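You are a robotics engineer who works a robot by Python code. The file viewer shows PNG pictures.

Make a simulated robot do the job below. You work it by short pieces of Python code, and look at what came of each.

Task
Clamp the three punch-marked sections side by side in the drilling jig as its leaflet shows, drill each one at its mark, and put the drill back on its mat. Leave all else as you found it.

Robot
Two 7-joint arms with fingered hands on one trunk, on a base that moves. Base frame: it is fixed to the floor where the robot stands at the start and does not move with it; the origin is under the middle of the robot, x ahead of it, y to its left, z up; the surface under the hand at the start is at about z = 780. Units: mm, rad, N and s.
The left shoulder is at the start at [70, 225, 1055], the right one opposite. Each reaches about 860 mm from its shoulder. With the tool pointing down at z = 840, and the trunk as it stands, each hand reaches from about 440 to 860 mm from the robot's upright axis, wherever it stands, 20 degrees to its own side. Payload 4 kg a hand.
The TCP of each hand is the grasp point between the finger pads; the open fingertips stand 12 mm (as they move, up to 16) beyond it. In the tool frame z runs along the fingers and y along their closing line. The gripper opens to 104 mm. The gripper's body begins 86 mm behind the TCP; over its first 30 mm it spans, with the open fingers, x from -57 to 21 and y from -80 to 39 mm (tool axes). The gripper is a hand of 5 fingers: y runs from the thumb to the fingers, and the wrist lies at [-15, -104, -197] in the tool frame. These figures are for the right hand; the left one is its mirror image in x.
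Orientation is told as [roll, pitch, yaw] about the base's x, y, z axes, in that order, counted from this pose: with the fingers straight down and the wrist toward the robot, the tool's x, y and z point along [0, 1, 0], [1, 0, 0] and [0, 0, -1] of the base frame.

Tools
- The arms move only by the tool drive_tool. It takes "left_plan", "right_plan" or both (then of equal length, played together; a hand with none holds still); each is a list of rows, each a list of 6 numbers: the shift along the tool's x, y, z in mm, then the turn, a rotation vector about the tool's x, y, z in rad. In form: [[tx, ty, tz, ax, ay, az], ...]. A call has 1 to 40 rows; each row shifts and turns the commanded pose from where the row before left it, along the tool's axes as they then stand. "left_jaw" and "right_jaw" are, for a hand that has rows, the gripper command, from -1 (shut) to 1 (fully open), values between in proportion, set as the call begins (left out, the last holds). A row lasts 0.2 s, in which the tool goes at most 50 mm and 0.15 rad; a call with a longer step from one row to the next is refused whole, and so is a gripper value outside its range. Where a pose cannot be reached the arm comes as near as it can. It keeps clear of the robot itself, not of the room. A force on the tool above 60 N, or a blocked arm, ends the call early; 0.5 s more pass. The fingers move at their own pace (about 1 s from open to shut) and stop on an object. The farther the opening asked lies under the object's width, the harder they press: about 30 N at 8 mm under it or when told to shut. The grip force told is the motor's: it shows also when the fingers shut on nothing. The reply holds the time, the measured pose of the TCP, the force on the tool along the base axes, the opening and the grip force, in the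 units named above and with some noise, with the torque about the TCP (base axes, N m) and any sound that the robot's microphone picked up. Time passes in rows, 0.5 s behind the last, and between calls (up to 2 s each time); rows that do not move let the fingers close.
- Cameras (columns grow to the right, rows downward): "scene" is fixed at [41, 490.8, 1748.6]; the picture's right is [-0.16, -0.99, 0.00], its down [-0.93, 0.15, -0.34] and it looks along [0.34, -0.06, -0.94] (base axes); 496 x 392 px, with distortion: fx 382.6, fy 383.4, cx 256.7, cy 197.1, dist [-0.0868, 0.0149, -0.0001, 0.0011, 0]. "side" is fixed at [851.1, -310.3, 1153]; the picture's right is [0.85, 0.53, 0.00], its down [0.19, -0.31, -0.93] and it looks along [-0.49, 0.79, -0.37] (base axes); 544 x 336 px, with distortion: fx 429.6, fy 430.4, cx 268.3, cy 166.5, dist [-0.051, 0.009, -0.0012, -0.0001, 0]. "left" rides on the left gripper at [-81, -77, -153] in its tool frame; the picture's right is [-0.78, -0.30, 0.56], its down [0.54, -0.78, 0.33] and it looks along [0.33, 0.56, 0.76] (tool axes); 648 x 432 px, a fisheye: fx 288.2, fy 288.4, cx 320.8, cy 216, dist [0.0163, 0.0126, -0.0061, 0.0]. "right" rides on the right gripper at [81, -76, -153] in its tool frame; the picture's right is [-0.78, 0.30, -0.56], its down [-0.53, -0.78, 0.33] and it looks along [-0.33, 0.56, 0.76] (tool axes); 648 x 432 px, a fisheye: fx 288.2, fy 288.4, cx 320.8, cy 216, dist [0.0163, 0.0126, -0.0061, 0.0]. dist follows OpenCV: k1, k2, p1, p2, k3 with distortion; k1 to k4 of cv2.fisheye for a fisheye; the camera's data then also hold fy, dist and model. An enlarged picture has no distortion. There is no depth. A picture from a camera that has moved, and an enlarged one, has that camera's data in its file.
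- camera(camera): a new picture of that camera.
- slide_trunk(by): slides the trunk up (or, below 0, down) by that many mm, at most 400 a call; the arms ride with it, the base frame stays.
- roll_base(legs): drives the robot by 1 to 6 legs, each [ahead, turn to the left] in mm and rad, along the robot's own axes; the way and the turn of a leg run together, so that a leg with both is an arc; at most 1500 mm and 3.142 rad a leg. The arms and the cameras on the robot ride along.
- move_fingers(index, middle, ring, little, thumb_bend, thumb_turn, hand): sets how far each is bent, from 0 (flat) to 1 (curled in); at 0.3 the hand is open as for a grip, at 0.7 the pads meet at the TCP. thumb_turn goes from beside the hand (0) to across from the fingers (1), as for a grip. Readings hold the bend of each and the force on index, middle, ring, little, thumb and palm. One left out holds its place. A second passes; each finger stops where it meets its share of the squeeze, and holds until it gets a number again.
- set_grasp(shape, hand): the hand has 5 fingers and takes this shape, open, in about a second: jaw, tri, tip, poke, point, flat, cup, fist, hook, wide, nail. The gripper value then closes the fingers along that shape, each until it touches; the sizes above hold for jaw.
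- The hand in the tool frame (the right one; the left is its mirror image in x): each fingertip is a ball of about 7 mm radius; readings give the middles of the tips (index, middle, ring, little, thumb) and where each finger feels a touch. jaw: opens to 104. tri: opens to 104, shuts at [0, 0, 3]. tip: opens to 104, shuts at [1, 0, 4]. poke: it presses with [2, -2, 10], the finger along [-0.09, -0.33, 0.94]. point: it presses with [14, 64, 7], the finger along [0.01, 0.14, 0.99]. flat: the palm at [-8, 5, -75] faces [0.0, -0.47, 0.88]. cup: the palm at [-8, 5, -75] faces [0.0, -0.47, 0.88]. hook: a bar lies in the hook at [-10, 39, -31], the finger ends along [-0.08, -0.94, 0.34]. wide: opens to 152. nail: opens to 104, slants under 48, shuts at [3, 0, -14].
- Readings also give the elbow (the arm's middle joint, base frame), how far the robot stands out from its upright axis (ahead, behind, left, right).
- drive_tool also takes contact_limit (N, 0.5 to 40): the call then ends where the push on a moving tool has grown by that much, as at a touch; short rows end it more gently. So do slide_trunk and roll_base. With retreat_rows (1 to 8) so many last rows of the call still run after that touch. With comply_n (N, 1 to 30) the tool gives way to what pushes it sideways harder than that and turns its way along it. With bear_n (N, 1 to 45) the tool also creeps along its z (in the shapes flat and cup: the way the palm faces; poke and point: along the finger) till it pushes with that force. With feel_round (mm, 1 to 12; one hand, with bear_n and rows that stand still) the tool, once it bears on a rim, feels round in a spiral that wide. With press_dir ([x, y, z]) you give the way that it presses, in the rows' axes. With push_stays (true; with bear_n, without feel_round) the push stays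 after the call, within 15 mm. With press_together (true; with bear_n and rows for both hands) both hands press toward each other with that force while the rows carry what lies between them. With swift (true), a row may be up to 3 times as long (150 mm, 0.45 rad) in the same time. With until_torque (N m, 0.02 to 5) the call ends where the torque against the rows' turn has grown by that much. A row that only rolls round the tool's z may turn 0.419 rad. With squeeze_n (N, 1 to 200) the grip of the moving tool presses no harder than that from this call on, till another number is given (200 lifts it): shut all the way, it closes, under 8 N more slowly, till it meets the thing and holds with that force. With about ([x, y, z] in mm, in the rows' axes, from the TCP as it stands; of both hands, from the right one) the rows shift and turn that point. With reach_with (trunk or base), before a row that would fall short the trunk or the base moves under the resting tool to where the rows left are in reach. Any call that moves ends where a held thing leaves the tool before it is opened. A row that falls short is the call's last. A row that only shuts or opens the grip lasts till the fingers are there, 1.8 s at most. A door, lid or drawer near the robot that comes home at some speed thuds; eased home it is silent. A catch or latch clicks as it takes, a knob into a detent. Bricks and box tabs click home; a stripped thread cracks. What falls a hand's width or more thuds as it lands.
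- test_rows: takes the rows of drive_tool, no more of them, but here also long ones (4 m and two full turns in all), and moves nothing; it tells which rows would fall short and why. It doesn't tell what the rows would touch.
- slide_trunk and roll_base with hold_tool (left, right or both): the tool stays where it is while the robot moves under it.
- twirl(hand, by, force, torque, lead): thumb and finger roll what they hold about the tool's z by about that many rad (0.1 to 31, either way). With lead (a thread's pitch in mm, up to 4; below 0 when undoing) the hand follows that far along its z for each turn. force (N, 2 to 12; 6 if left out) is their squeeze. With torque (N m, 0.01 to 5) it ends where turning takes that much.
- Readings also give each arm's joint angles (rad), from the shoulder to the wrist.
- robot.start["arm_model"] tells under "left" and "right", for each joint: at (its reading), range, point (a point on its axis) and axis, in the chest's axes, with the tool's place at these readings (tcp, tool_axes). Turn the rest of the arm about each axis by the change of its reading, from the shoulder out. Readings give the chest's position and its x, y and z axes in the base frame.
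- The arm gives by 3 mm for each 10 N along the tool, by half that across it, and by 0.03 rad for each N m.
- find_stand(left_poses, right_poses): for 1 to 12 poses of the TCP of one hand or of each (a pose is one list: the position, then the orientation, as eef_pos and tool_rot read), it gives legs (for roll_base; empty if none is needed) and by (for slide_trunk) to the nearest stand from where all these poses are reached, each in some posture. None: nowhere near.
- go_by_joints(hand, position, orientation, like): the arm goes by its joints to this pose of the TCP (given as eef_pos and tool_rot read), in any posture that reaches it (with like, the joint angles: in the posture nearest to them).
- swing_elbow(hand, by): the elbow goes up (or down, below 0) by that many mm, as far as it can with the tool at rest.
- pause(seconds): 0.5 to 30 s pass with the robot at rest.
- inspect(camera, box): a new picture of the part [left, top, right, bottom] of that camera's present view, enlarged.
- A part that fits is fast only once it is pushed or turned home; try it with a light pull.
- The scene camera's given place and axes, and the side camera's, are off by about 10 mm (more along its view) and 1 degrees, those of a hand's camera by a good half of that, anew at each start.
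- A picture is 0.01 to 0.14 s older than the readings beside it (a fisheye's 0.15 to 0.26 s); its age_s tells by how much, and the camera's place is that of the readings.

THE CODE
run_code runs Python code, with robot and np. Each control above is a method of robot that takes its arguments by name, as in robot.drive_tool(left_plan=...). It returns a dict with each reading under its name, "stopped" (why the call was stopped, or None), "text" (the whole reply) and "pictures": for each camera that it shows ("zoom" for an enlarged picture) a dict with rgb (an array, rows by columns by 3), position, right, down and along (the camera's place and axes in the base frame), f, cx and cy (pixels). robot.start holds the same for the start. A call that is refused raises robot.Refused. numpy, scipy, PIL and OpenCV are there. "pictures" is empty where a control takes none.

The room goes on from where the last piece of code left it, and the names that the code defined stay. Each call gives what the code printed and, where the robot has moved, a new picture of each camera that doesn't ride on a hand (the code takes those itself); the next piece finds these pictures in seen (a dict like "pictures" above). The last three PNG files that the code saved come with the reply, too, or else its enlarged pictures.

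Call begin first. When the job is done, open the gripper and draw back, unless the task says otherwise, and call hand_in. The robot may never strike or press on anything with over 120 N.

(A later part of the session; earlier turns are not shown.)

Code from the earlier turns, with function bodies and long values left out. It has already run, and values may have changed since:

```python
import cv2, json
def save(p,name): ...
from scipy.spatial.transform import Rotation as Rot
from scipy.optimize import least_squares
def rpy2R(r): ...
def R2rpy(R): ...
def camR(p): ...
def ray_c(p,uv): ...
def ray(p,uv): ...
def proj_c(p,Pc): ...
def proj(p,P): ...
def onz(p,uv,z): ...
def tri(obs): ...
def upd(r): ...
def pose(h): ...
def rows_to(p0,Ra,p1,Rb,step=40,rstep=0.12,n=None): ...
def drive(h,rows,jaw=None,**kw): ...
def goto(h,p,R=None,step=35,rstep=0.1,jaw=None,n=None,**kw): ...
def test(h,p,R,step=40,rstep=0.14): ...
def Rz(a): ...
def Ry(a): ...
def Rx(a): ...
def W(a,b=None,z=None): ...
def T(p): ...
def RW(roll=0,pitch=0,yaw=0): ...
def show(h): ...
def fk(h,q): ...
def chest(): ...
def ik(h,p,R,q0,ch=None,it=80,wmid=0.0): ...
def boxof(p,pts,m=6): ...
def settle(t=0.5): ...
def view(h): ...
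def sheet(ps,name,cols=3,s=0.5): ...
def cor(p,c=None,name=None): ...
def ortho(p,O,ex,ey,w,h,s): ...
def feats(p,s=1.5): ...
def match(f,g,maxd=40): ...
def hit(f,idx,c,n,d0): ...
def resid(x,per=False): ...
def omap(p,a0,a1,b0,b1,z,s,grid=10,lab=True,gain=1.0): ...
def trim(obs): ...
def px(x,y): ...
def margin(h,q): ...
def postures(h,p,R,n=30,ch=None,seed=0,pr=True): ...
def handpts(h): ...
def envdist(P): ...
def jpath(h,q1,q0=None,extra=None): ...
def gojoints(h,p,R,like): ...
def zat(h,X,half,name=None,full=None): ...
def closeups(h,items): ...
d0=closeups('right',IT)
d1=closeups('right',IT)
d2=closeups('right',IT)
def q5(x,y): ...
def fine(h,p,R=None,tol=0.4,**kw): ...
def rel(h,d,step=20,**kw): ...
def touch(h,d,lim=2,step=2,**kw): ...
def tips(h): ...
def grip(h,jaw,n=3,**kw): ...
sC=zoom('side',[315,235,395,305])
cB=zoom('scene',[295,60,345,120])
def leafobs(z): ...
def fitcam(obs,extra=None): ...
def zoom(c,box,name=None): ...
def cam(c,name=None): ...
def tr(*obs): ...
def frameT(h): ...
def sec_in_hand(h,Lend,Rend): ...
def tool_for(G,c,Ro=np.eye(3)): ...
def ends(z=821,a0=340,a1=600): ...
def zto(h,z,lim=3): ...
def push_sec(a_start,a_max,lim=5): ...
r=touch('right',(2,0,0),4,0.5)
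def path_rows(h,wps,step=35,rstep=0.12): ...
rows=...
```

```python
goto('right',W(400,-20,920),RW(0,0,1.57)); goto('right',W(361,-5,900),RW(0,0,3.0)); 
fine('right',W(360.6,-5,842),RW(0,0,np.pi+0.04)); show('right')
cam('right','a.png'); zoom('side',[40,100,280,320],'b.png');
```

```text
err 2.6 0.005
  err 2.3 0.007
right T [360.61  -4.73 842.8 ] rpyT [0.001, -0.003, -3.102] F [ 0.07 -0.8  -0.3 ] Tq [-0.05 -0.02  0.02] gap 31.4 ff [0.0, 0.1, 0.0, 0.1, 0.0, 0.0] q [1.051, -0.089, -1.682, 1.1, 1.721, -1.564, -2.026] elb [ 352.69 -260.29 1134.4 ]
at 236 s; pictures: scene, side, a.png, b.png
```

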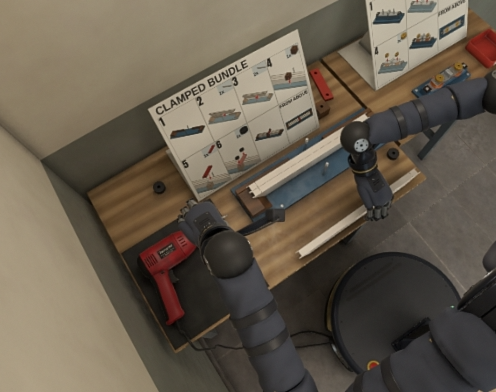

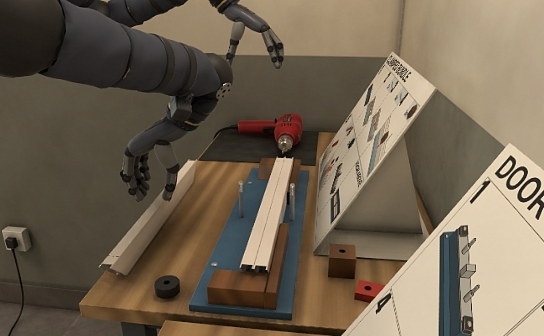

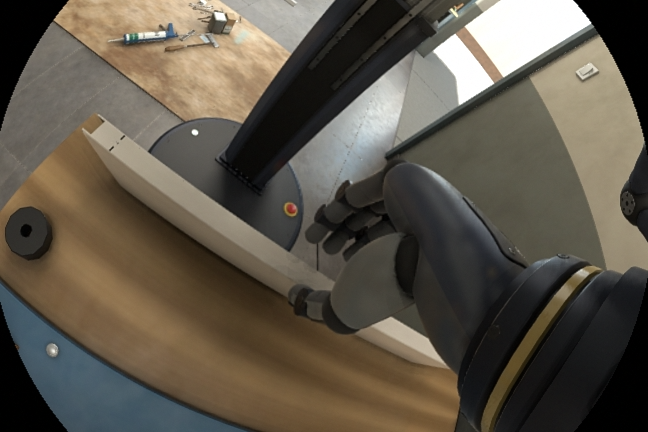

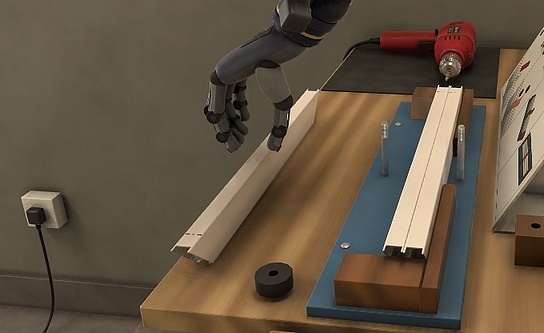

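```python
r=touch('right',(0,0,-22),3,3); show('right')
if not r['stopped']:
    zto('right',817.3); show('right')
    r=grip('right',-1,5,squeeze_n=20); show('right'); print(np.array(r['right_fingertips']),r['right_touch'])
    rel('right',(0,0,12),3); r=settle(); show('right'); print(r['right_mean force'],r['right_touch'])
cam('right','a.png'); zoom('side',[40,120,280,320],'b.png');
```

```text
right T [360.61  -3.3  821.2 ] rpyT [0.003, -0.003, -3.102] F [ 0.24 -0.44  0.5 ] Tq [ 0.03 -0.01  0.05] gap 31.4 ff [0.0, 0.0, 0.0, 0.1, 0.0, 0.0] q [0.99, -0.108, -1.646, 1.03, 1.648, -1.578, -2.07] elb [ 340.29 -251.1  1115.  ]
right T [359.98  -5.87 816.9 ] rpyT [0.001, -0.001, -3.102] F [0.66 0.25 0.5 ] Tq [ 0.02 -0.03 -0.02] gap 31.4 ff [0.1, 0.0, 0.0, 0.0, 0.0, 0.1] q [0.984, -0.108, -1.648, 1.026, 1.644, -1.574, -2.075] elb [ 339.1  -254.41 1113.6 ]
right T [360.29  -5.9  816.7 ] rpyT [0.001, -0.001, -3.101] F [-0.33 -0.95  0.4 ] Tq [0.02 0.01 0.06] gap 13.2 ff [10.1, 3.8, 3.8, 0.0, 17.8, 0.0] q [0.984, -0.108, -1.648, 1.023, 1.644, -1.574, -2.079] elb [ 341.57 -250.7  1114.7 ]
[[  5.2  12.3   3.8]
 [-10.   13.    2.5]
 [-27.2  11.5   1.8]
 [-41.5   9.4 -11.8]
 [  1.1 -14.    2. ]] [[6.3, 8.8, 4.3], [-10.7, 8.1, 3.2], [-26.8, 7.8, 0.5], None, [0.1, -10.9, 2.2]]
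right T [361.95  -4.68 827.8 ] rpyT [0.003, -0.001, -3.102] F [-0.22 -0.23 -0.8 ] Tq [-0.02  0.03  0.01] gap 12.2 ff [10.9, 4.0, 2.8, 0.1, 17.6, 0.0] q [0.998, -0.094, -1.635, 1.061, 1.651, -1.588, -2.051] elb [ 345.79 -254.94 1117.9 ]
[-0.07, 0.13, -1.86] [[5.2, 10.1, 3.3], [-10.5, 7.2, 2.5], [-26.8, 4.7, 1.7], None, [1.3, -8.6, 3.2]]
at 243 s; pictures: scene, side, a.png, b.png
```

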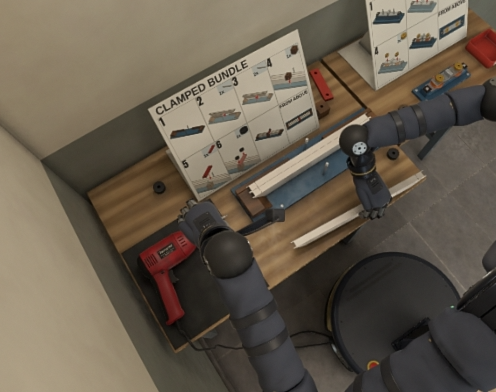

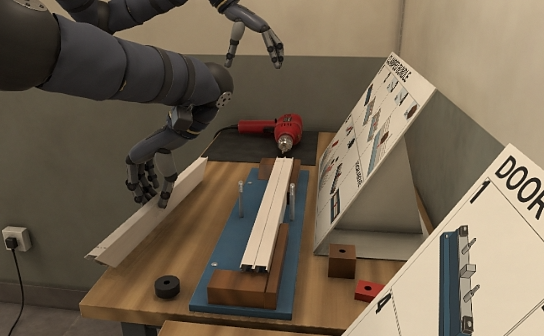

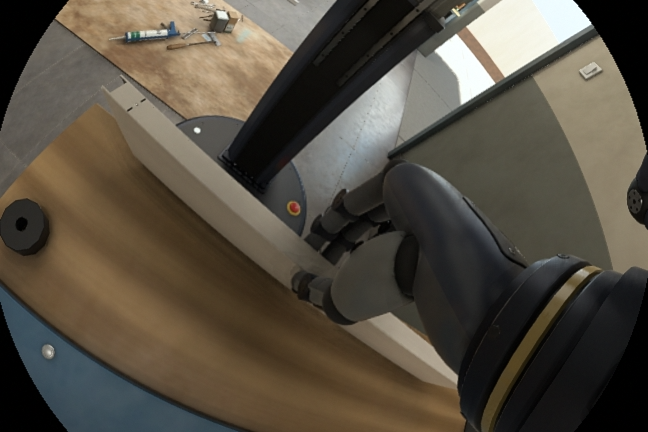

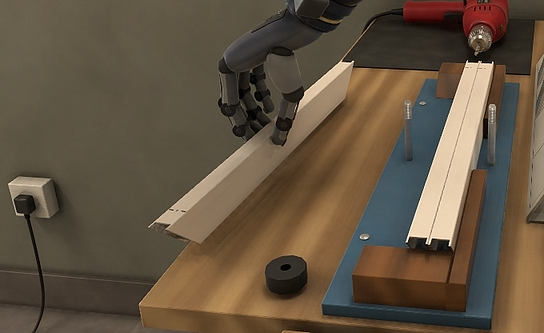

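```python
r=rel('right',(15,0,30),8); r=goto('right',W(425,0,928),step=12); show('right'); print(r['right_touch'])
for yaw,b in ((2.4,10),(1.6,25),(0.8,50),(0.16,85)):
    r=goto('right',W(430,b,928),RW(0,0,yaw),step=12,rstep=0.06); show('right'); print(r['right_touch'])
    if r['stopped']: break
settle()
zr=zat('right',(430,260,925),45); zl_=zat('left',(430,260,925),45); zs=zat('side',(430,-140,915),50); zc=zat('scene',(430,-140,925),50)
sheet([zr,zl_],'a.png',2,1); sheet([zs,zc],'b.png',2,1)
```

```text
right T [424.73   0.58 927.8 ] rpyT [0.003, -0.003, -3.102] F [ 1.02  0.3  -1.  ] Tq [-0.04 -0.    0.02] gap 12.1 ff [10.2, 4.2, 4.3, 0.0, 18.7, 0.0] q [1.176, -0.147, -1.525, 0.953, 1.752, -1.765, -2.086] elb [ 371.76 -238.55 1174.9 ]
[[7.1, 8.9, 4.6], [-9.7, 8.2, 4.0], [-26.9, 6.3, -0.3], None, [0.3, -10.3, 1.3]]
right T [429.34   9.69 926.6 ] rpyT [-0.006, 0.001, 2.396] F [-1.71  0.34 -2.  ] Tq [-0.02  0.03 -0.05] gap 11.8 ff [9.9, 4.0, 4.5, 0.0, 18.4, 0.0] q [1.107, 0.093, -1.435, 1.262, 1.735, -1.347, -1.375] elb [ 360.53 -320.07 1147.  ]
[[5.6, 9.0, 3.2], [-9.8, 7.0, 4.0], [-27.1, 5.9, 0.0], None, [-1.2, -9.8, 3.3]]
right T [431.37  25.92 927.6 ] rpyT [0.004, -0.005, 1.604] F [-0.42  0.52 -1.2 ] Tq [ 0.02  0.05 -0.03] gap 11.2 ff [10.3, 4.0, 4.5, 0.1, 18.8, 0.0] q [1.065, 0.255, -1.48, 1.609, 1.312, -0.932, -0.384] elb [ 349.45 -372.19 1140.5 ]
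[[6.8, 9.3, 4.4], [-10.3, 6.5, 4.4], [-27.1, 6.1, -0.2], None, [-0.9, -10.2, 3.4]]
right T [429.22  49.33 927.9 ] rpyT [-0.004, -0.003, 0.797] F [ 0.44  0.24 -1.8 ] Tq [ 0.06  0.02 -0.02] gap 11.1 ff [10.2, 4.5, 2.4, 0.0, 17.1, 0.0] q [0.901, 0.162, -1.429, 1.785, 0.499, -1.216, 0.733] elb [ 324.72 -340.42 1094.  ]
[[7.5, 9.3, 3.6], [-9.7, 8.2, 3.9], [-26.7, 6.1, -0.2], None, [-0.6, -10.4, 3.2]]
right T [430.71  84.83 926.7 ] rpyT [-0.002, 0.004, 0.161] F [-0.47 -0.55 -3.2 ] Tq [0.06 0.02 0.  ] gap 11.5 ff [10.9, 4.1, 1.9, 0.0, 17.0, 0.0] q [0.867, -0.099, -1.484, 1.618, 0.234, -1.616, 1.356] elb [ 321.51 -256.81 1088.3 ]
[[6.8, 9.7, 3.4], [-11.7, 7.0, 4.0], [-27.3, 5.4, 0.4], None, [0.0, -9.0, 2.8]]
at 259 s; pictures: scene, side, a.png, b.png
```

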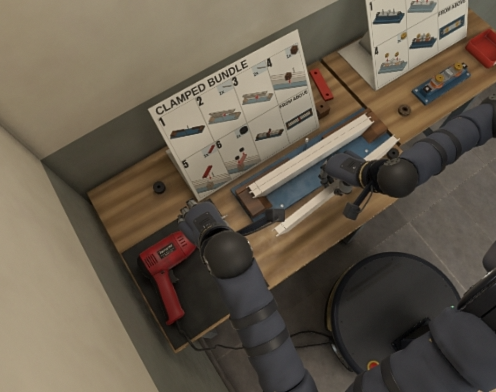

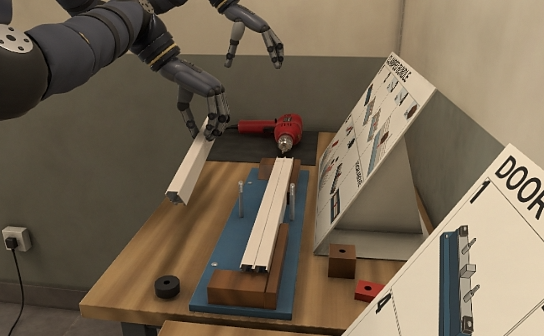

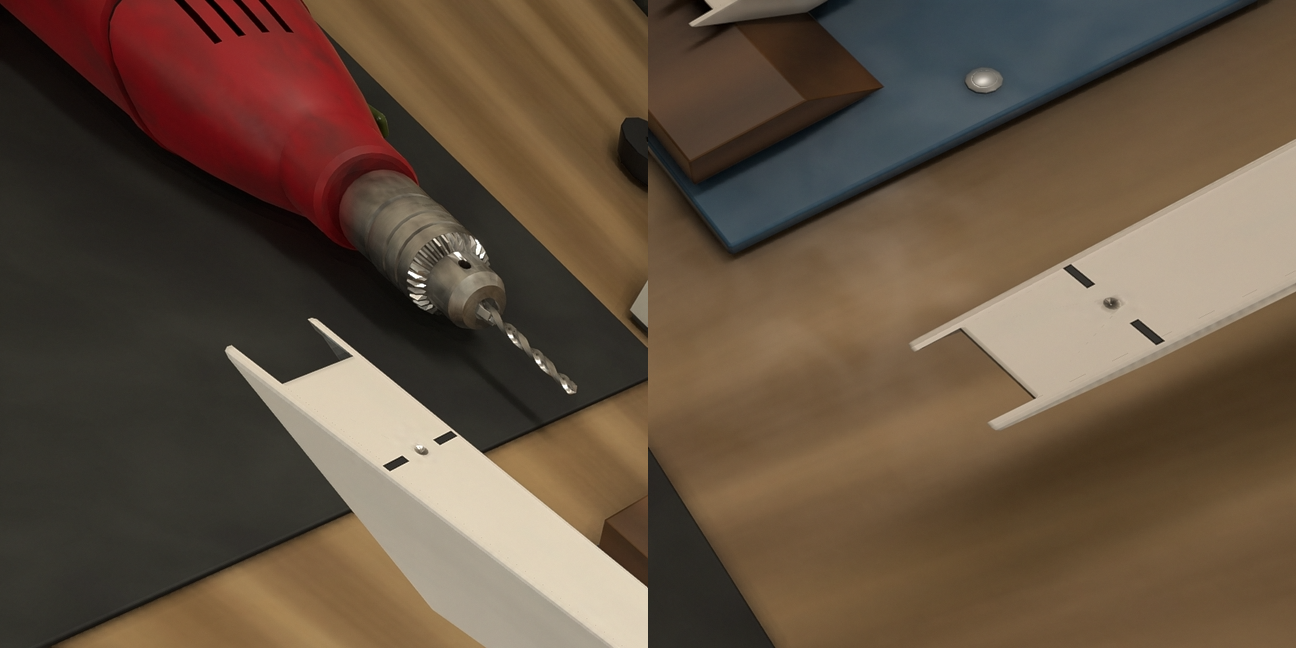

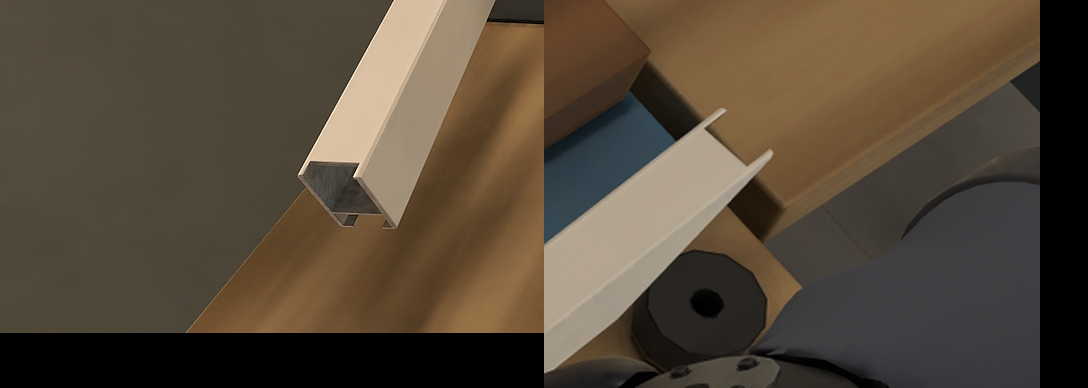

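```python
lf=tr((zr,(310,321)),(zl_,(912-648,346))); ln=tr((zr,(227,349)),(zl_,(991-648,426)))
rf=tr((zs,(356,178)),(zc,(724-544,110))); rn=tr((zs,(300,177)),(zc,(771-544,150)))
for n,x in zip('lf ln rf rn'.split(),(lf,ln,rf,rn)): print(n,*x)
G=sec_in_hand('right',(lf[0]+ln[0])/2,(rf[0]+rn[0])/2); print(G)
p,R=tool_for(G,(524,27,922)); goto('right',p,R,step=15); fine('right',p,R)
p,R=tool_for(G,(524,27,856)); r=goto('right',p,R,step=6,contact_limit=3)
if not r['stopped']: fine('right',p,R)
show('right')
cam('right','a.png'); zoom('side',[170,150,320,310],'b.png');
```

```text
lf [418.87 267.93 941.03] [0.7, 0.7]
ln [403.31 266.72 941.36] [0.6, 0.6]
rf [ 458.22 -148.13  915.91] [0.2, 0.2]
rn [ 442.68 -150.02  916.28] [0.5, 0.5]
(array([-25.85,  -4.29,  -1.38]), array([[-0.07,  1.  , -0.06],
       [ 1.  ,  0.07, -0.01],
       [-0.  , -0.06, -1.  ]]))
  err 2.2 0.008
  err 2.2 0.004
right T [526.89  53.48 853.3 ] rpyT [-0.063, 0.012, 0.064] F [-0.56 -0.74 -1.8 ] Tq [0.02 0.01 0.03] gap 11.9 ff [11.0, 4.3, 1.9, 0.0, 17.0, 0.1] q [0.96, -0.12, -1.578, 1.203, 0.333, -1.321, 1.374] elb [ 335.99 -249.68 1114.  ]
at 267 s; pictures: scene, side, a.png, b.png
```

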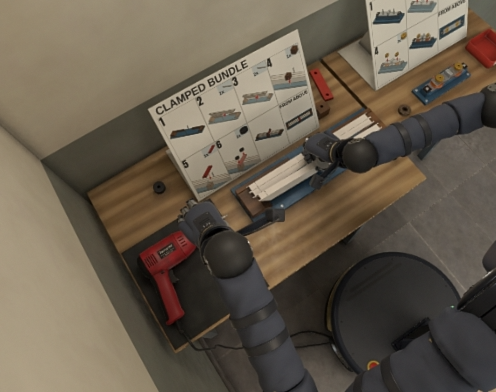

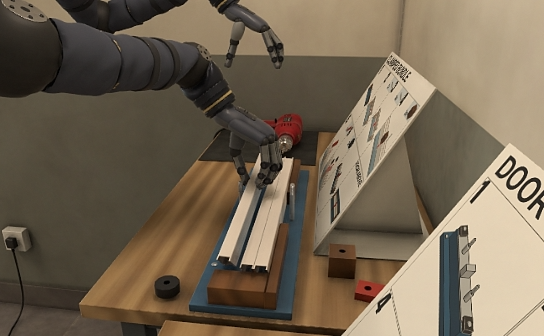

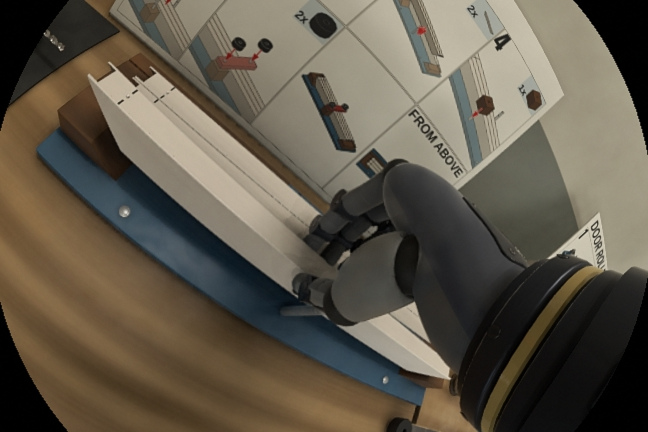

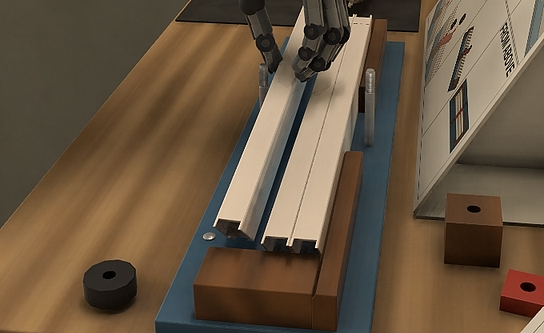

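```python
r=touch('right',(-2.5,0,-24),4,1.5); show('right'); r=settle(); print(r['right_mean force'],r.get('right_touch'))
cam('right','a.png'); zoom('side',[170,150,320,310],'b.png');
```

```text
STOPPED: stopped in row 14 (right hand): the force on the tool changed by as much as was asked; the commanded pose now lies on the row's line, as far along as the tool got
right T [524.19  52.63 838.9 ] rpyT [-0.062, 0.007, 0.07] F [ 0.44  0.24 -1.3 ] Tq [-0.04  0.02  0.01] gap 12.0 ff [10.9, 5.9, 1.4, 0.0, 17.4, 0.0] q [0.935, -0.127, -1.59, 1.168, 0.309, -1.286, 1.379] elb [ 330.85 -246.01 1104.1 ]
[-0.09, -0.2, -0.61] [[6.8, 8.2, 3.9], [-9.9, 8.8, 3.8], [-26.5, 6.9, 2.1], None, [0.1, -9.8, 3.1]]
at 271 s; pictures: scene, side, a.png, b.png
```

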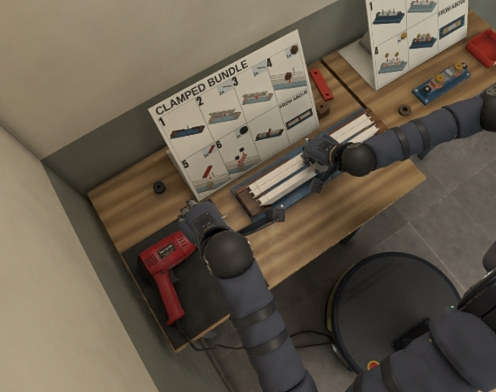

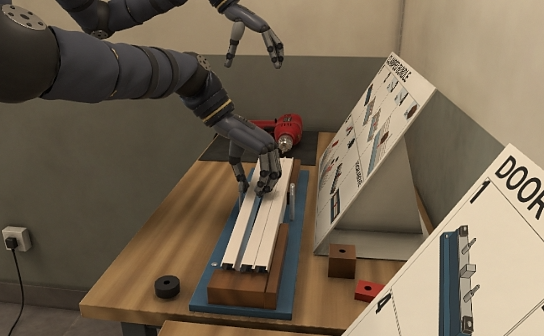

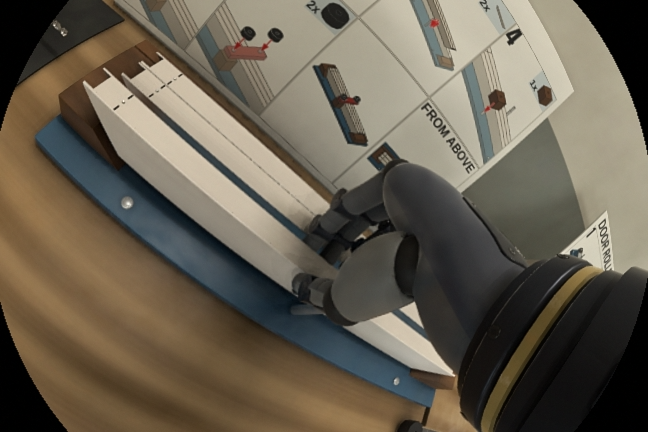

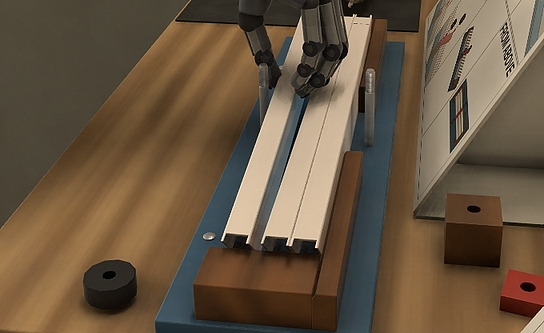

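```python
r=touch('right',(-2.5,0,-5),4,0.7); show('right'); r=settle(); print(r['right_mean force'],r.get('right_touch'))
for s in (8,3,1):
    r=grip('right',-1,4,squeeze_n=s); show('right'); print(r['right_mean force'],r.get('right_touch'))
cam('right','a.png'); zoom('side',[170,150,320,310],'b.png');
```

```text
STOPPED: stopped in row 6 (right hand): the force on the tool changed by as much as was asked; the commanded pose now lies on the row's line, as far along as the tool got
right T [523.2   54.07 837.8 ] rpyT [-0.062, 0.007, 0.07] F [0.27 1.31 0.  ] Tq [-0.04 -0.   -0.01] gap 12.0 ff [10.9, 7.3, 1.1, 0.0, 17.7, 0.0] q [0.932, -0.127, -1.588, 1.169, 0.305, -1.286, 1.379] elb [ 329.83 -247.75 1101.9 ]
[-1.0, 0.48, 0.34] [[6.9, 7.8, 3.7], [-10.4, 11.5, 4.0], [-26.8, 6.2, 2.4], None, [-0.5, -10.1, 3.2]]
right T [523.47  53.94 837.6 ] rpyT [-0.062, 0.007, 0.07] F [-0.8  -0.07  0.  ] Tq [ 0.   -0.02  0.01] gap 13.8 ff [4.4, 4.1, 0.6, 0.0, 7.6, 0.0] q [0.932, -0.126, -1.588, 1.169, 0.305, -1.285, 1.379] elb [ 329.83 -247.75 1101.9 ]
[-1.14, -0.21, 0.15] [[6.4, 8.2, 4.0], [-9.9, 11.5, 4.4], [-27.6, 6.1, 0.7], None, [-0.3, -10.4, 3.3]]
right T [523.47  53.94 837.6 ] rpyT [-0.062, 0.007, 0.07] F [-1.75  0.25  0.4 ] Tq [ 0.   -0.02  0.  ] gap 13.8 ff [2.1, 2.8, 0.2, 0.0, 3.5, 0.1] q [0.932, -0.126, -1.588, 1.169, 0.305, -1.286, 1.379] elb [ 329.83 -247.75 1101.9 ]
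[-1.09, 0.0, 0.12] [[5.8, 7.1, 3.7], [-10.9, 14.8, 5.0], None, None, [0.3, -11.2, 2.9]]
right T [523.57  53.9  838.3 ] rpyT [-0.062, 0.007, 0.07] F [-0.7   0.87  1.8 ] Tq [-0.02  0.02  0.  ] gap 12.3 ff [0.9, 1.2, 0.1, 0.0, 1.5, 0.0] q [0.932, -0.126, -1.588, 1.169, 0.305, -1.286, 1.379] elb [ 328.92 -245.9  1103.6 ]
[-1.1, -0.59, 0.75] [[6.7, 7.2, 6.7], [-10.9, 16.4, 7.0], None, None, [-0.2, -11.2, 7.1]]
at 277 s; pictures: scene, side, a.png, b.png
```

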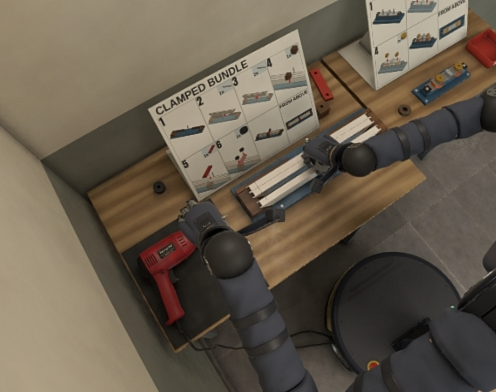

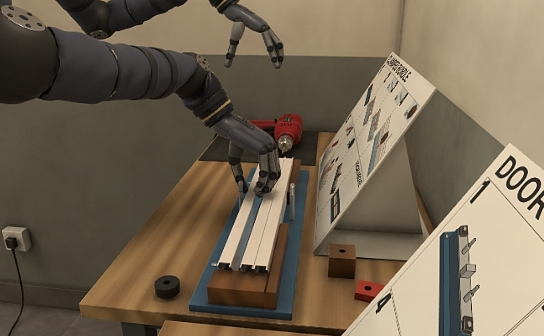

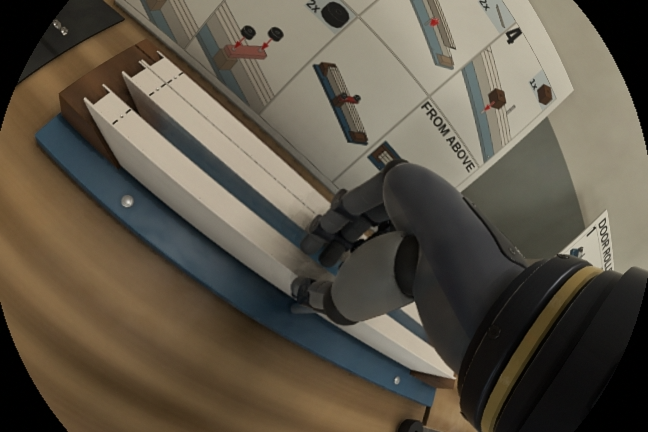

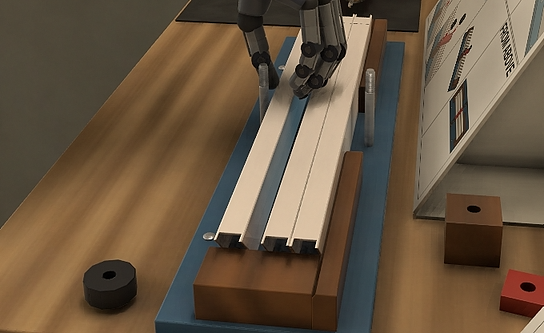

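```python
r=rel('right',(0,0,15),1.5,jaw=-0.62); show('right'); print(r.get('right_touch'))
rel('right',(0,0,55),15,squeeze_n=200); upd(robot.set_grasp(shape='poke',hand='right'))
push_sec(488,526,6)
cam('right','a.png'); zoom('side',[170,130,340,310],'b.png');
```

```text
right T [525.76  53.89 852.8 ] rpyT [-0.062, 0.007, 0.07] F [-0.62 -0.16 -0.2 ] Tq [ 0.01 -0.05 -0.01] gap 20.7 ff [0.0, 0.1, 0.0, 0.0, 0.1, 0.1] q [0.948, -0.117, -1.571, 1.21, 0.318, -1.321, 1.368] elb [ 334.68 -249.42 1106.4 ]
None
[490.32  -9.   810.27]
STOPPED: stopped in row 19 (right hand): the force on the tool changed by as much as was asked; the commanded pose now lies on the row's line, as far along as the tool got
right T [521.92 -12.2  813.  ] rpyT [0.001, -0.499, 0.006] F [-4.12  1.33 -0.5 ] Tq [ 0.   -0.01  0.03] gap 0.1 ff [3.9, 0.0, 0.1, 0.0, 0.1, 0.1] q [0.815, 0.059, -1.848, 1.347, -0.351, -1.356, 1.909] elb [ 303.61 -307.01 1067.  ]
[519.87  -9.61 809.62] [[6.1, 5.1, 3.3], None, None, None, None]
at 293 s; pictures: scene, side, a.png, b.png
```

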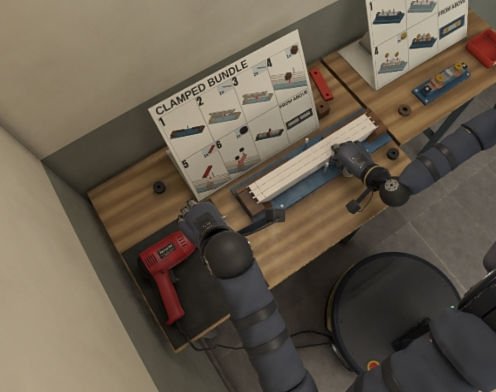

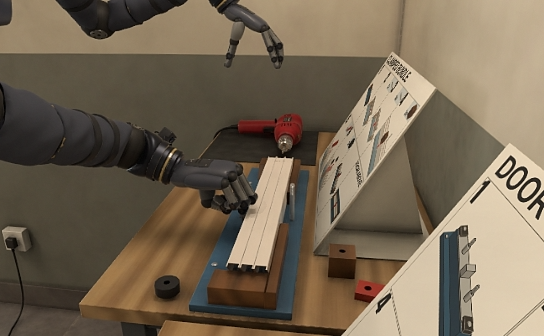

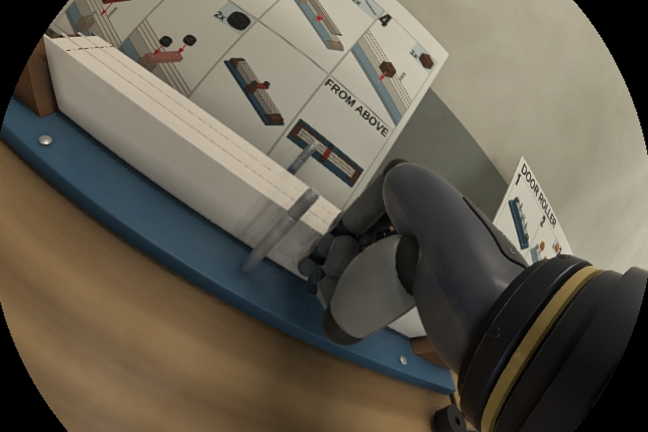

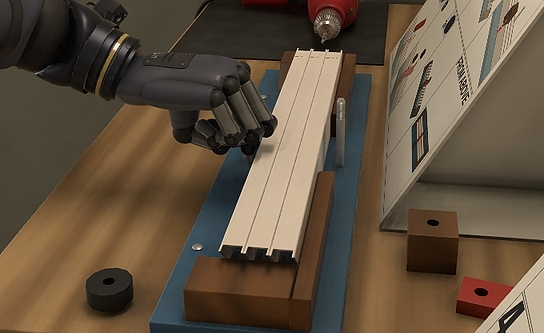

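```python
rel('right',(-14,-3,0),5); rel('right',(0,0,100),15)
goto('right',W(500,-120,940),RW(0,0,0))
for sh in ('nail','tip','tri'):
    r=upd(robot.set_grasp(shape=sh,hand='right')); print(sh,r['right_finger_gap'],r['right_fingertips'],r['right_bend'])
    r=grip('right',-0.3,5); print('  ',r['right_finger_gap'],r['right_fingertips'],r['right_bend'])
goto('left',W(520,300,950),RW(0,0,0)); settle()
zl2,zr2=ends(833,515,600)
sheet([omap(zl2,515,600,175,255,833,7,10),omap(zr2,515,600,-205,-125,833,7,10)],'a.png',2,1)
goto('left',W(470,380,1010),RW(0,0,0))
zoom('side',[140,60,330,230],'b.png');
```

```text
nail 98.1 [[-0.6, 57.8, 2.9], [-9.2, -3.5, -47.4], [-24.8, -7.0, -54.9], [-37.0, -9.3, -61.8], [0.8, -55.2, 3.3]] [0.31, 0.93, 0.95, 0.96, 0.34, 0.98]
   36.4 [[1.6, 24.3, -13.5], [-9.2, -3.5, -47.4], [-24.8, -7.0, -54.9], [-35.4, -8.7, -60.9], [1.9, -26.3, -14.9]] [0.67, 0.93, 0.95, 0.96, 0.47, 1.0]
tip 95.7 [[0.6, 54.2, 2.8], [-9.2, -3.5, -47.4], [-24.8, -7.0, -54.9], [-35.4, -8.7, -60.9], [1.2, -59.1, 2.8]] [0.32, 0.93, 0.95, 0.96, 0.34, 0.98]
   35.9 [[1.0, 26.3, 3.9], [-9.2, -3.5, -47.4], [-24.8, -7.0, -54.9], [-35.7, -7.5, -61.9], [0.7, -27.1, 3.1]] [0.55, 0.93, 0.95, 0.96, 0.56, 1.0]
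tri 95.4 [[7.8, 55.8, 4.2], [-8.4, 55.2, 4.4], [-24.8, -7.0, -54.9], [-35.7, -7.5, -61.9], [0.0, -59.6, 1.4]] [0.31, 0.33, 0.95, 0.96, 0.34, 0.98]
   35.1 [[8.8, 25.2, 3.9], [-8.8, 25.6, 3.9], [-24.8, -7.0, -54.9], [-37.1, -7.9, -62.3], [0.7, -26.6, 2.6]] [0.56, 0.56, 0.95, 0.96, 0.57, 1.0]
  err 2.8 0.006
  err 3.4 0.002
at 311 s; pictures: scene, side, a.png, b.png
```

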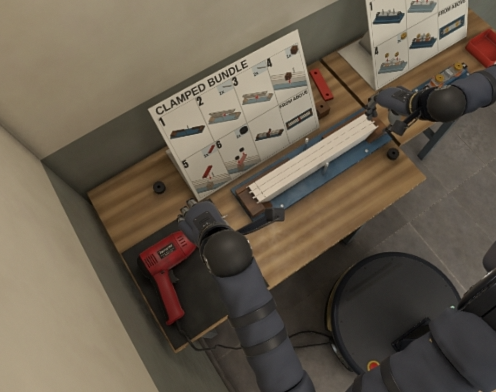

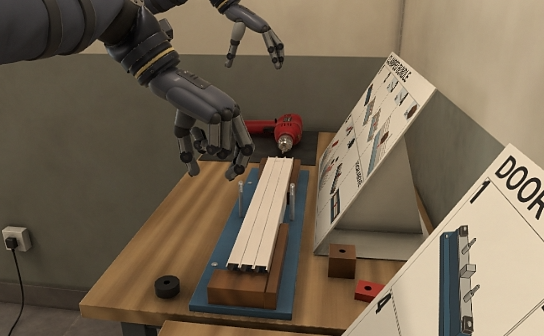

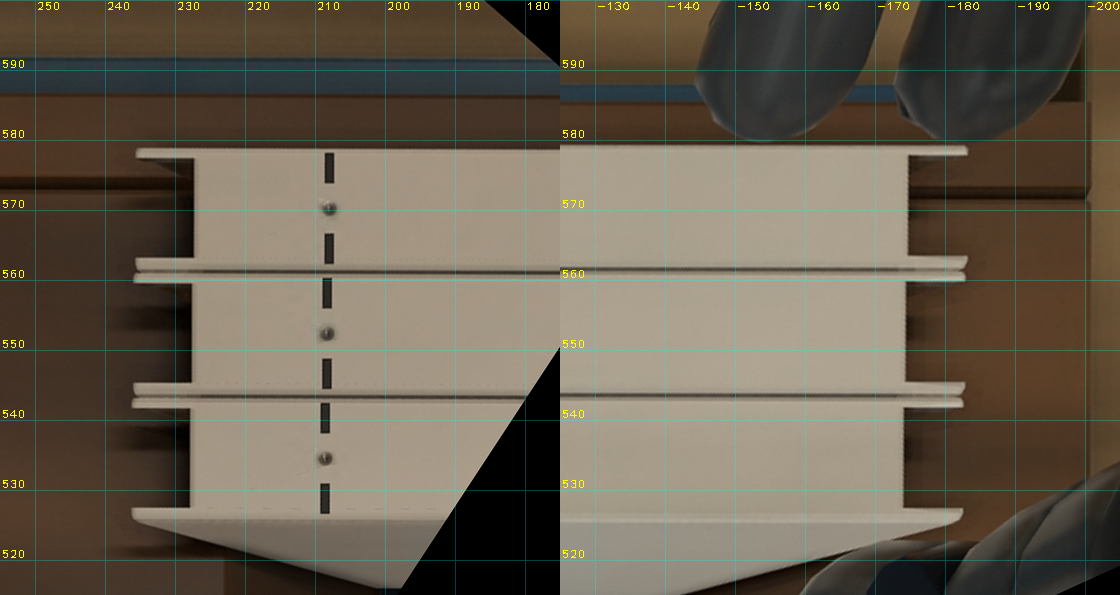

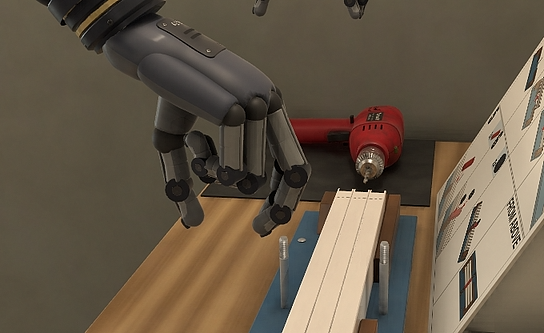

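```python
def darkblob(p,X,r=9,s=12,z=None):
    a,b,zz=X; im=omap(p,a-r,a+r,b-r,b+r,zz,s,0).astype(float); g=im.max(2)
    lo=np.percentile(g,3); hi=np.median(np.r_[g[0],g[-1],g[:,0],g[:,-1]]); m=(g<(lo*0.35+hi*0.65)).astype(np.uint8)
    n,lab,st,ce=cv2.connectedComponentsWithStats(m); k=1+np.argmax(st[1:,4]); x,y=ce[k]
    return (a+r-y/s,b+r-x/s,zz),round(2*np.sqrt(st[k,4]/np.pi)/s,1)
obs=[]
for p in (d0['block'],d1['block'],d2['block'],sC,cB):
    X,dd=darkblob(p,(679.5,-97.1,813)); print(np.array(X),dd); obs.append((p,X))
print('block',*trim(obs))
for nm,X0 in (('bar1',(714,-150.6,792.5)),('bar2',(799.5,-171.3,792.5))):
    obs=[]
    for p in (d1['bar'],d2['bar'],cB)+((d0['bar'],sC) if nm=='bar1' else ()):
        X,dd=darkblob(p,X0); print(np.array(X),dd); obs.append((p,X))
    print(nm,*trim(obs))
upd(robot.slide_trunk(by=-110,hold_tool='both')); show('left'); show('right')
grip('right',0.1)
print(test('right',W(679,-98,870),RW()).split('\n')[0])
```

```text
[678.45 -97.03 813.  ] 9.5
[679.36 -96.71 813.  ] 9.4
[679.53 -99.2  813.  ] 9.5
[679.41 -95.04 813.  ] 9.5
[679.99 -98.11 813.  ] 9.6
block [678.66 -97.64 814.14] [0.9, 0.6, 1.4, 0.7, 0.8]
[ 712.53 -150.49  792.5 ] 9.8
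[ 712.79 -152.49  792.5 ] 9.9
[ 713.62 -150.42  792.5 ] 9.9
[ 712.06 -150.72  792.5 ] 9.9
[ 713.76 -151.14  792.5 ] 9.9
bar1 [ 713.25 -151.03  792.12] [0.7, 1.6, 0.7, 0.8, 0.6]
[ 799.42 -171.48  792.5 ] 9.7
[ 799.75 -173.87  792.5 ] 9.8
[ 799.83 -171.25  792.5 ] 9.9
bar2 [ 799.62 -172.21  792.49] [0.8, 1.6, 0.9]
left T [ 474.   381.4 1008.9] rpyT [0.001, 0.001, -0.001] F [0.92 0.57 1.3 ] Tq [-0.02  0.01  0.03] gap 103.7 ff [0.0, 0.0, 0.0, 0.0, 0.0, 0.0] q [-0.086, 1.136, 0.496, 2.026, 1.133, -1.477, 0.253] elb [ 103.35  457.46 1056.7 ]
right T [ 499.48 -117.51  942.6 ] rpyT [-0.005, -0.004, -0.004] F [-0.07 -0.63 -0.2 ] Tq [0.02 0.01 0.  ] gap 35.1 ff [0.0, 0.0, 0.0, 0.0, 0.1, 0.0] q [1.229, 0.452, -1.367, 2.04, 0.661, -1.674, 1.4] elb [ 350.4  -438.16 1088.  ]
every row is in reach
at 315 s; pictures: scene, side
```

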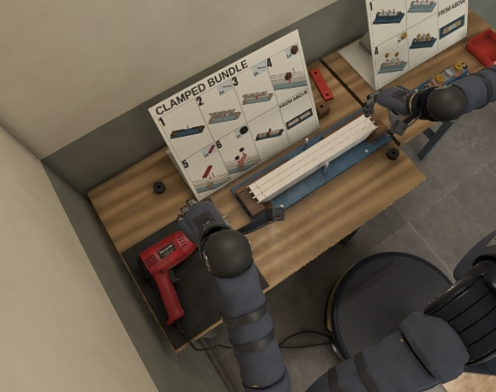

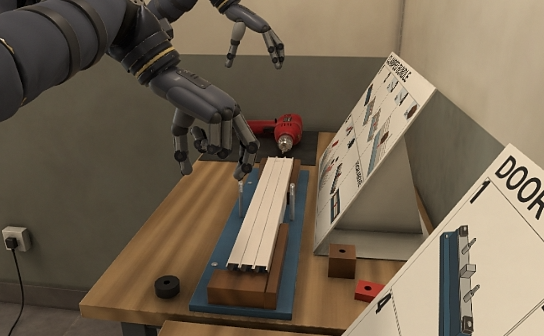

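```python
goto('right',W(640,-125,900),RW(),step=20)
r=goto('right',W(678.7,-104,860),RW(),step=8,contact_limit=3)
r=goto('right',W(678.7,-96.5,835),RW(),step=5,contact_limit=3); fine('right',W(678.7,-96.5,835),RW()); show('right'); print(tips('right'))
cam('right','a.png'); zoom('side',[280,150,420,300],'b.png');
```

```text
err 2.0 0.007
  err 2.0 0.008
  err 2.3 0.005
right T [677.09 -95.61 835.5 ] rpyT [0.004, -0.001, 0.005] F [-0.15  0.4  -0.5 ] Tq [-0.01 -0.02 -0.02] gap 56.1 ff [0.0, 0.0, 0.0, 0.0, 0.0, 0.1] q [1.178, 0.171, -1.4, 1.148, 0.627, -1.131, 1.058] elb [ 370.51 -344.43 1062.5 ]
[[ 712.55  -88.01  831.17]
 [ 713.24 -104.41  831.6 ]
 [ 670.16 -120.66  890.29]
 [ 669.31 -132.99  897.64]
 [ 640.29  -94.88  832.67]]
at 322 s; pictures: scene, side, a.png, b.png
```

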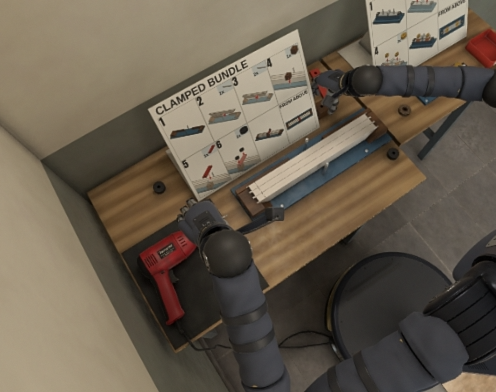

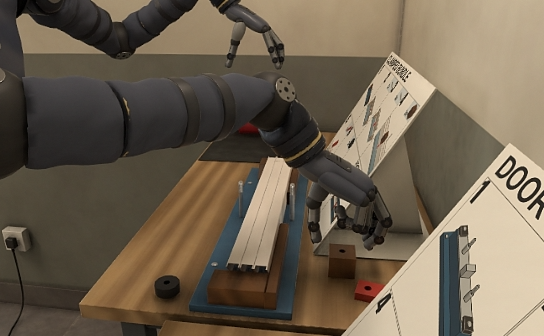

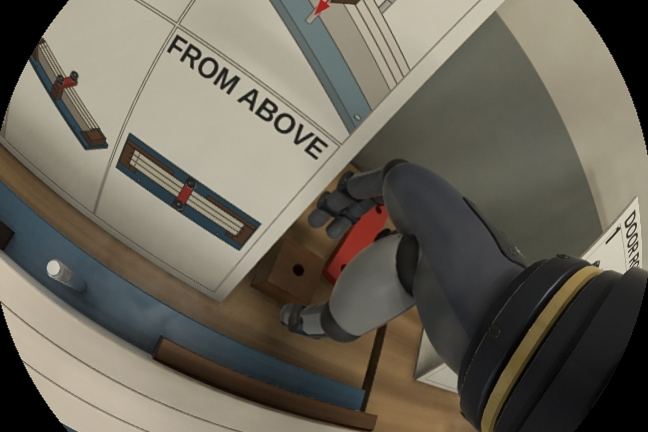

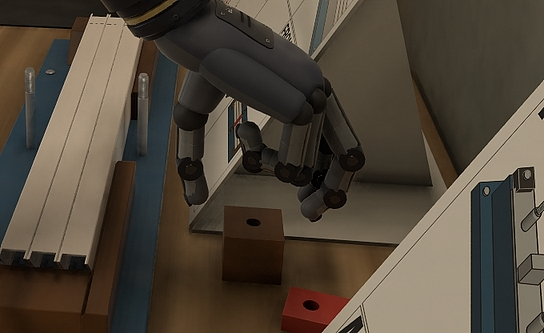

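```python
r=touch('right',(1.5,0,-29),3,3); show('right')
if not r['stopped']:
    r=grip('right',-1,6,squeeze_n=18); show('right'); print(np.array(r['right_fingertips']),r['right_touch'])
    r=rel('right',(0,-2,15),3,contact_limit=4); r=settle(); print(r['right_mean force'])
    r=rel('right',(-10,-14,60),8,contact_limit=4)
    if not r['stopped']:
        goto('right',W(560,-110,920),step=15); goto('right',W(505,0,910),RW(0,0,np.pi/2),step=15); fine('right',W(505,27,902),RW(0,0,np.pi/2)); r=settle(); show('right'); print(r['right_touch'])
fr=cam('right','a.png'); zr=zat('right',(507,27,890),50,None,fr); zs=zat('side',(507,27,885),55); zl_=zat('left',(507,27,885),55)
sheet([zr,zl_],'b.png',2,1); save(zs,'c.png')
```

```text
right T [678.89 -95.99 807.6 ] rpyT [0.004, -0.001, 0.005] F [-0.14  0.17 -0.5 ] Tq [-0.03  0.    0.02] gap 56.1 ff [0.0, 0.1, 0.1, 0.0, 0.0, 0.0] q [1.138, 0.15, -1.408, 1.087, 0.595, -1.075, 1.058] elb [ 364.73 -340.47 1048.8 ]
right T [677.89 -96.74 806.1 ] rpyT [0.004, -0.001, 0.005] F [0.29 0.64 0.4 ] Tq [0.02 0.01 0.  ] gap 31.4 ff [9.0, 8.3, 0.0, 0.1, 17.3, 0.0] q [1.136, 0.152, -1.408, 1.091, 0.593, -1.075, 1.059] elb [ 366.8  -343.39 1049.4 ]
[[  7.5  22.9   3.8]
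 [ -8.1  22.7   4.1]
 [-25.2  -5.4 -63.7]
 [-35.3  -6.3 -70. ]
 [  0.  -24.5   3.1]] [[7.9, 17.5, 3.8], [-9.3, 17.8, 3.2], None, None, [-0.4, -20.1, 2.9]]
[0.3, 0.3, -0.45]
  err 4.0 0.001
  err 2.6 0.002
right T [505.82  27.38 902.9 ] rpyT [-0.002, 0.0, 1.571] F [ 0.64 -0.51 -0.8 ] Tq [-0.04 -0.   -0.01] gap 31.4 ff [9.0, 8.2, 0.0, 0.0, 17.3, 0.0] q [1.26, 0.194, -1.408, 1.424, 1.539, -1.035, -0.489] elb [ 379.29 -353.83 1089.5 ]
[[8.4, 18.3, 5.1], [-8.5, 18.0, 4.0], None, None, [0.1, -19.9, 2.9]]
at 341 s; pictures: scene, side, a.png, b.png, c.png
```

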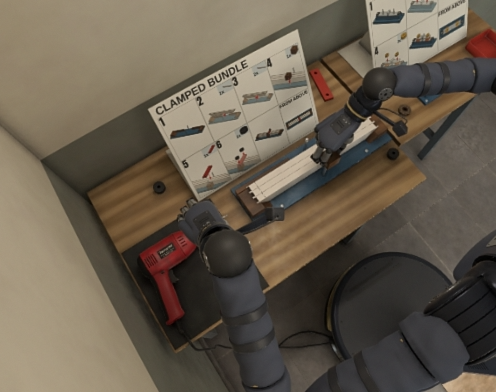

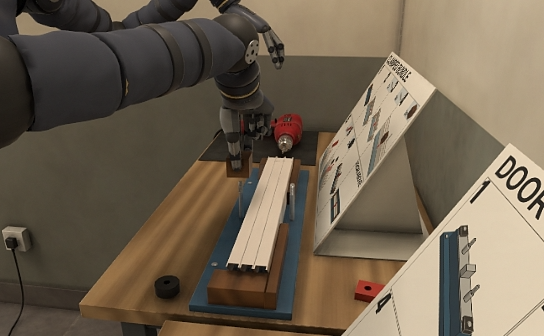

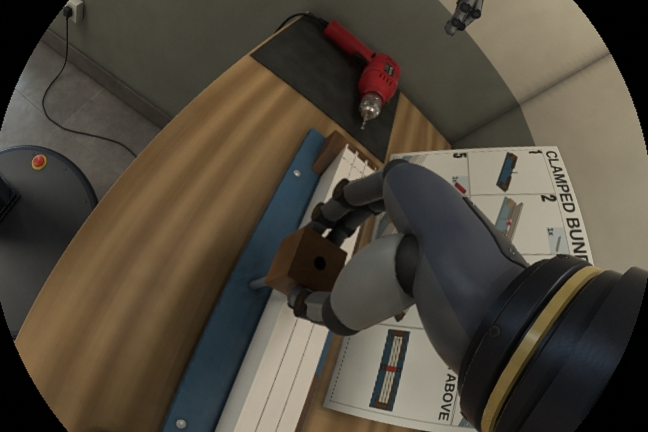

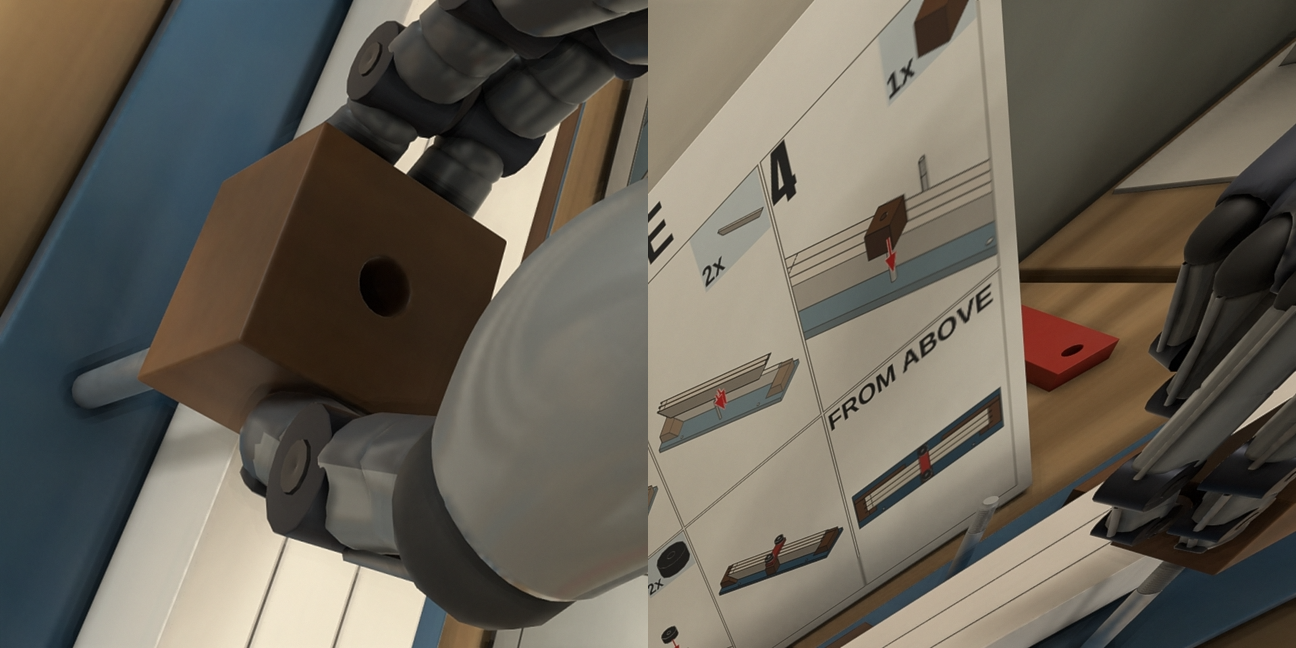

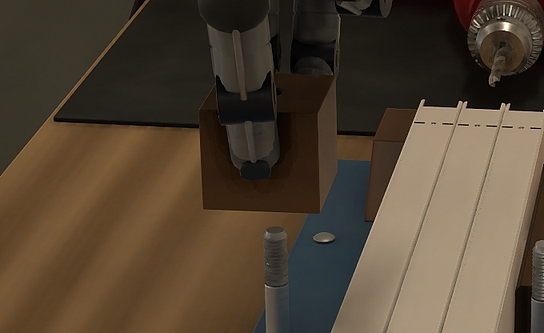

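```python
def fitbody(obs,c0,R0_=np.eye(3),prior=None):
    """obs: (pic, uv, model point); returns centre, R in T frame"""
    def res(x):
        R=Rot.from_rotvec(x[3:]).as_matrix()@R0_; e=[]
        for p,uv,m in obs:
            o,d=ray(cor(p),uv); e.append(np.cross(W(x[:3]+R@np.array(m,float))-o,d))
        e=np.concatenate(e)
        return e if prior is None else np.r_[e,x[3:]*prior]
    s=least_squares(res,np.r_[c0,0,0,0],x_scale=[1,1,1,.02,.02,.02])
    print('fit',s.x[:3],np.round(s.x[3:],3).tolist(),'res',np.linalg.norm(res(s.x)[:3*len(obs)].reshape(-1,3),axis=1))
    return s.x[:3],Rot.from_rotvec(s.x[3:]).as_matrix()@R0_
def onb(p,uv,b):
    o,d=ray(cor(p),uv); o=T(o); d=T(d); return o+d*(b-o[1])/d[1]
def ona(p,uv,a):
    o,d=ray(cor(p),uv); o=T(o); d=T(d); return o+d*(a-o[0])/d[0]
def onzT(p,uv,z): return T(onz(cor(p),uv,z))
for h in (32,33,34):
    o1=[(zr,(328,123),(-19,19,h)),(zr,(506,239),(19,19,h)),(zr,(243,342),(-19,-19,h)),(zr,(222,184),(-19,19,0)),(zr,(139,380),(-19,-19,0)),(zr,(384,286),(0,0,h))]
    o2=[(zs,(200,110),(-19,-19,h)),(zs,(318,112),(19,-19,h)),(zs,(335,75),(19,19,h)),(zs,(203,210),(-19,-19,0)),(zs,(321,212),(19,-19,0))]
    c,Rb=fitbody(o1+o2,(507,27,877))
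print('stud top (side)',onb(zs,(275,231),27.3),'stud base (right)',onzT(zr,(88,389),793))
```

```text
fit [506.02  24.12 877.9 ] [-0.04, -0.013, 0.04] res [0.4  0.72 0.91 0.86 1.73 1.19 1.53 1.19 1.77 0.69 0.72]
fit [506.    24.16 877.27] [-0.037, -0.012, 0.04] res [0.38 0.97 1.03 0.61 1.51 1.39 1.37 0.99 1.5  0.51 0.64]
fit [505.98  24.22 876.63] [-0.033, -0.012, 0.04] res [0.5  1.23 1.15 0.38 1.3  1.58 1.26 0.83 1.28 0.89 1.05]
stud top (side) [506.75  27.3  861.66] stud base (right) [505.14  25.46 793.  ]
at 341 s; pictures: none, as the robot has not moved
```

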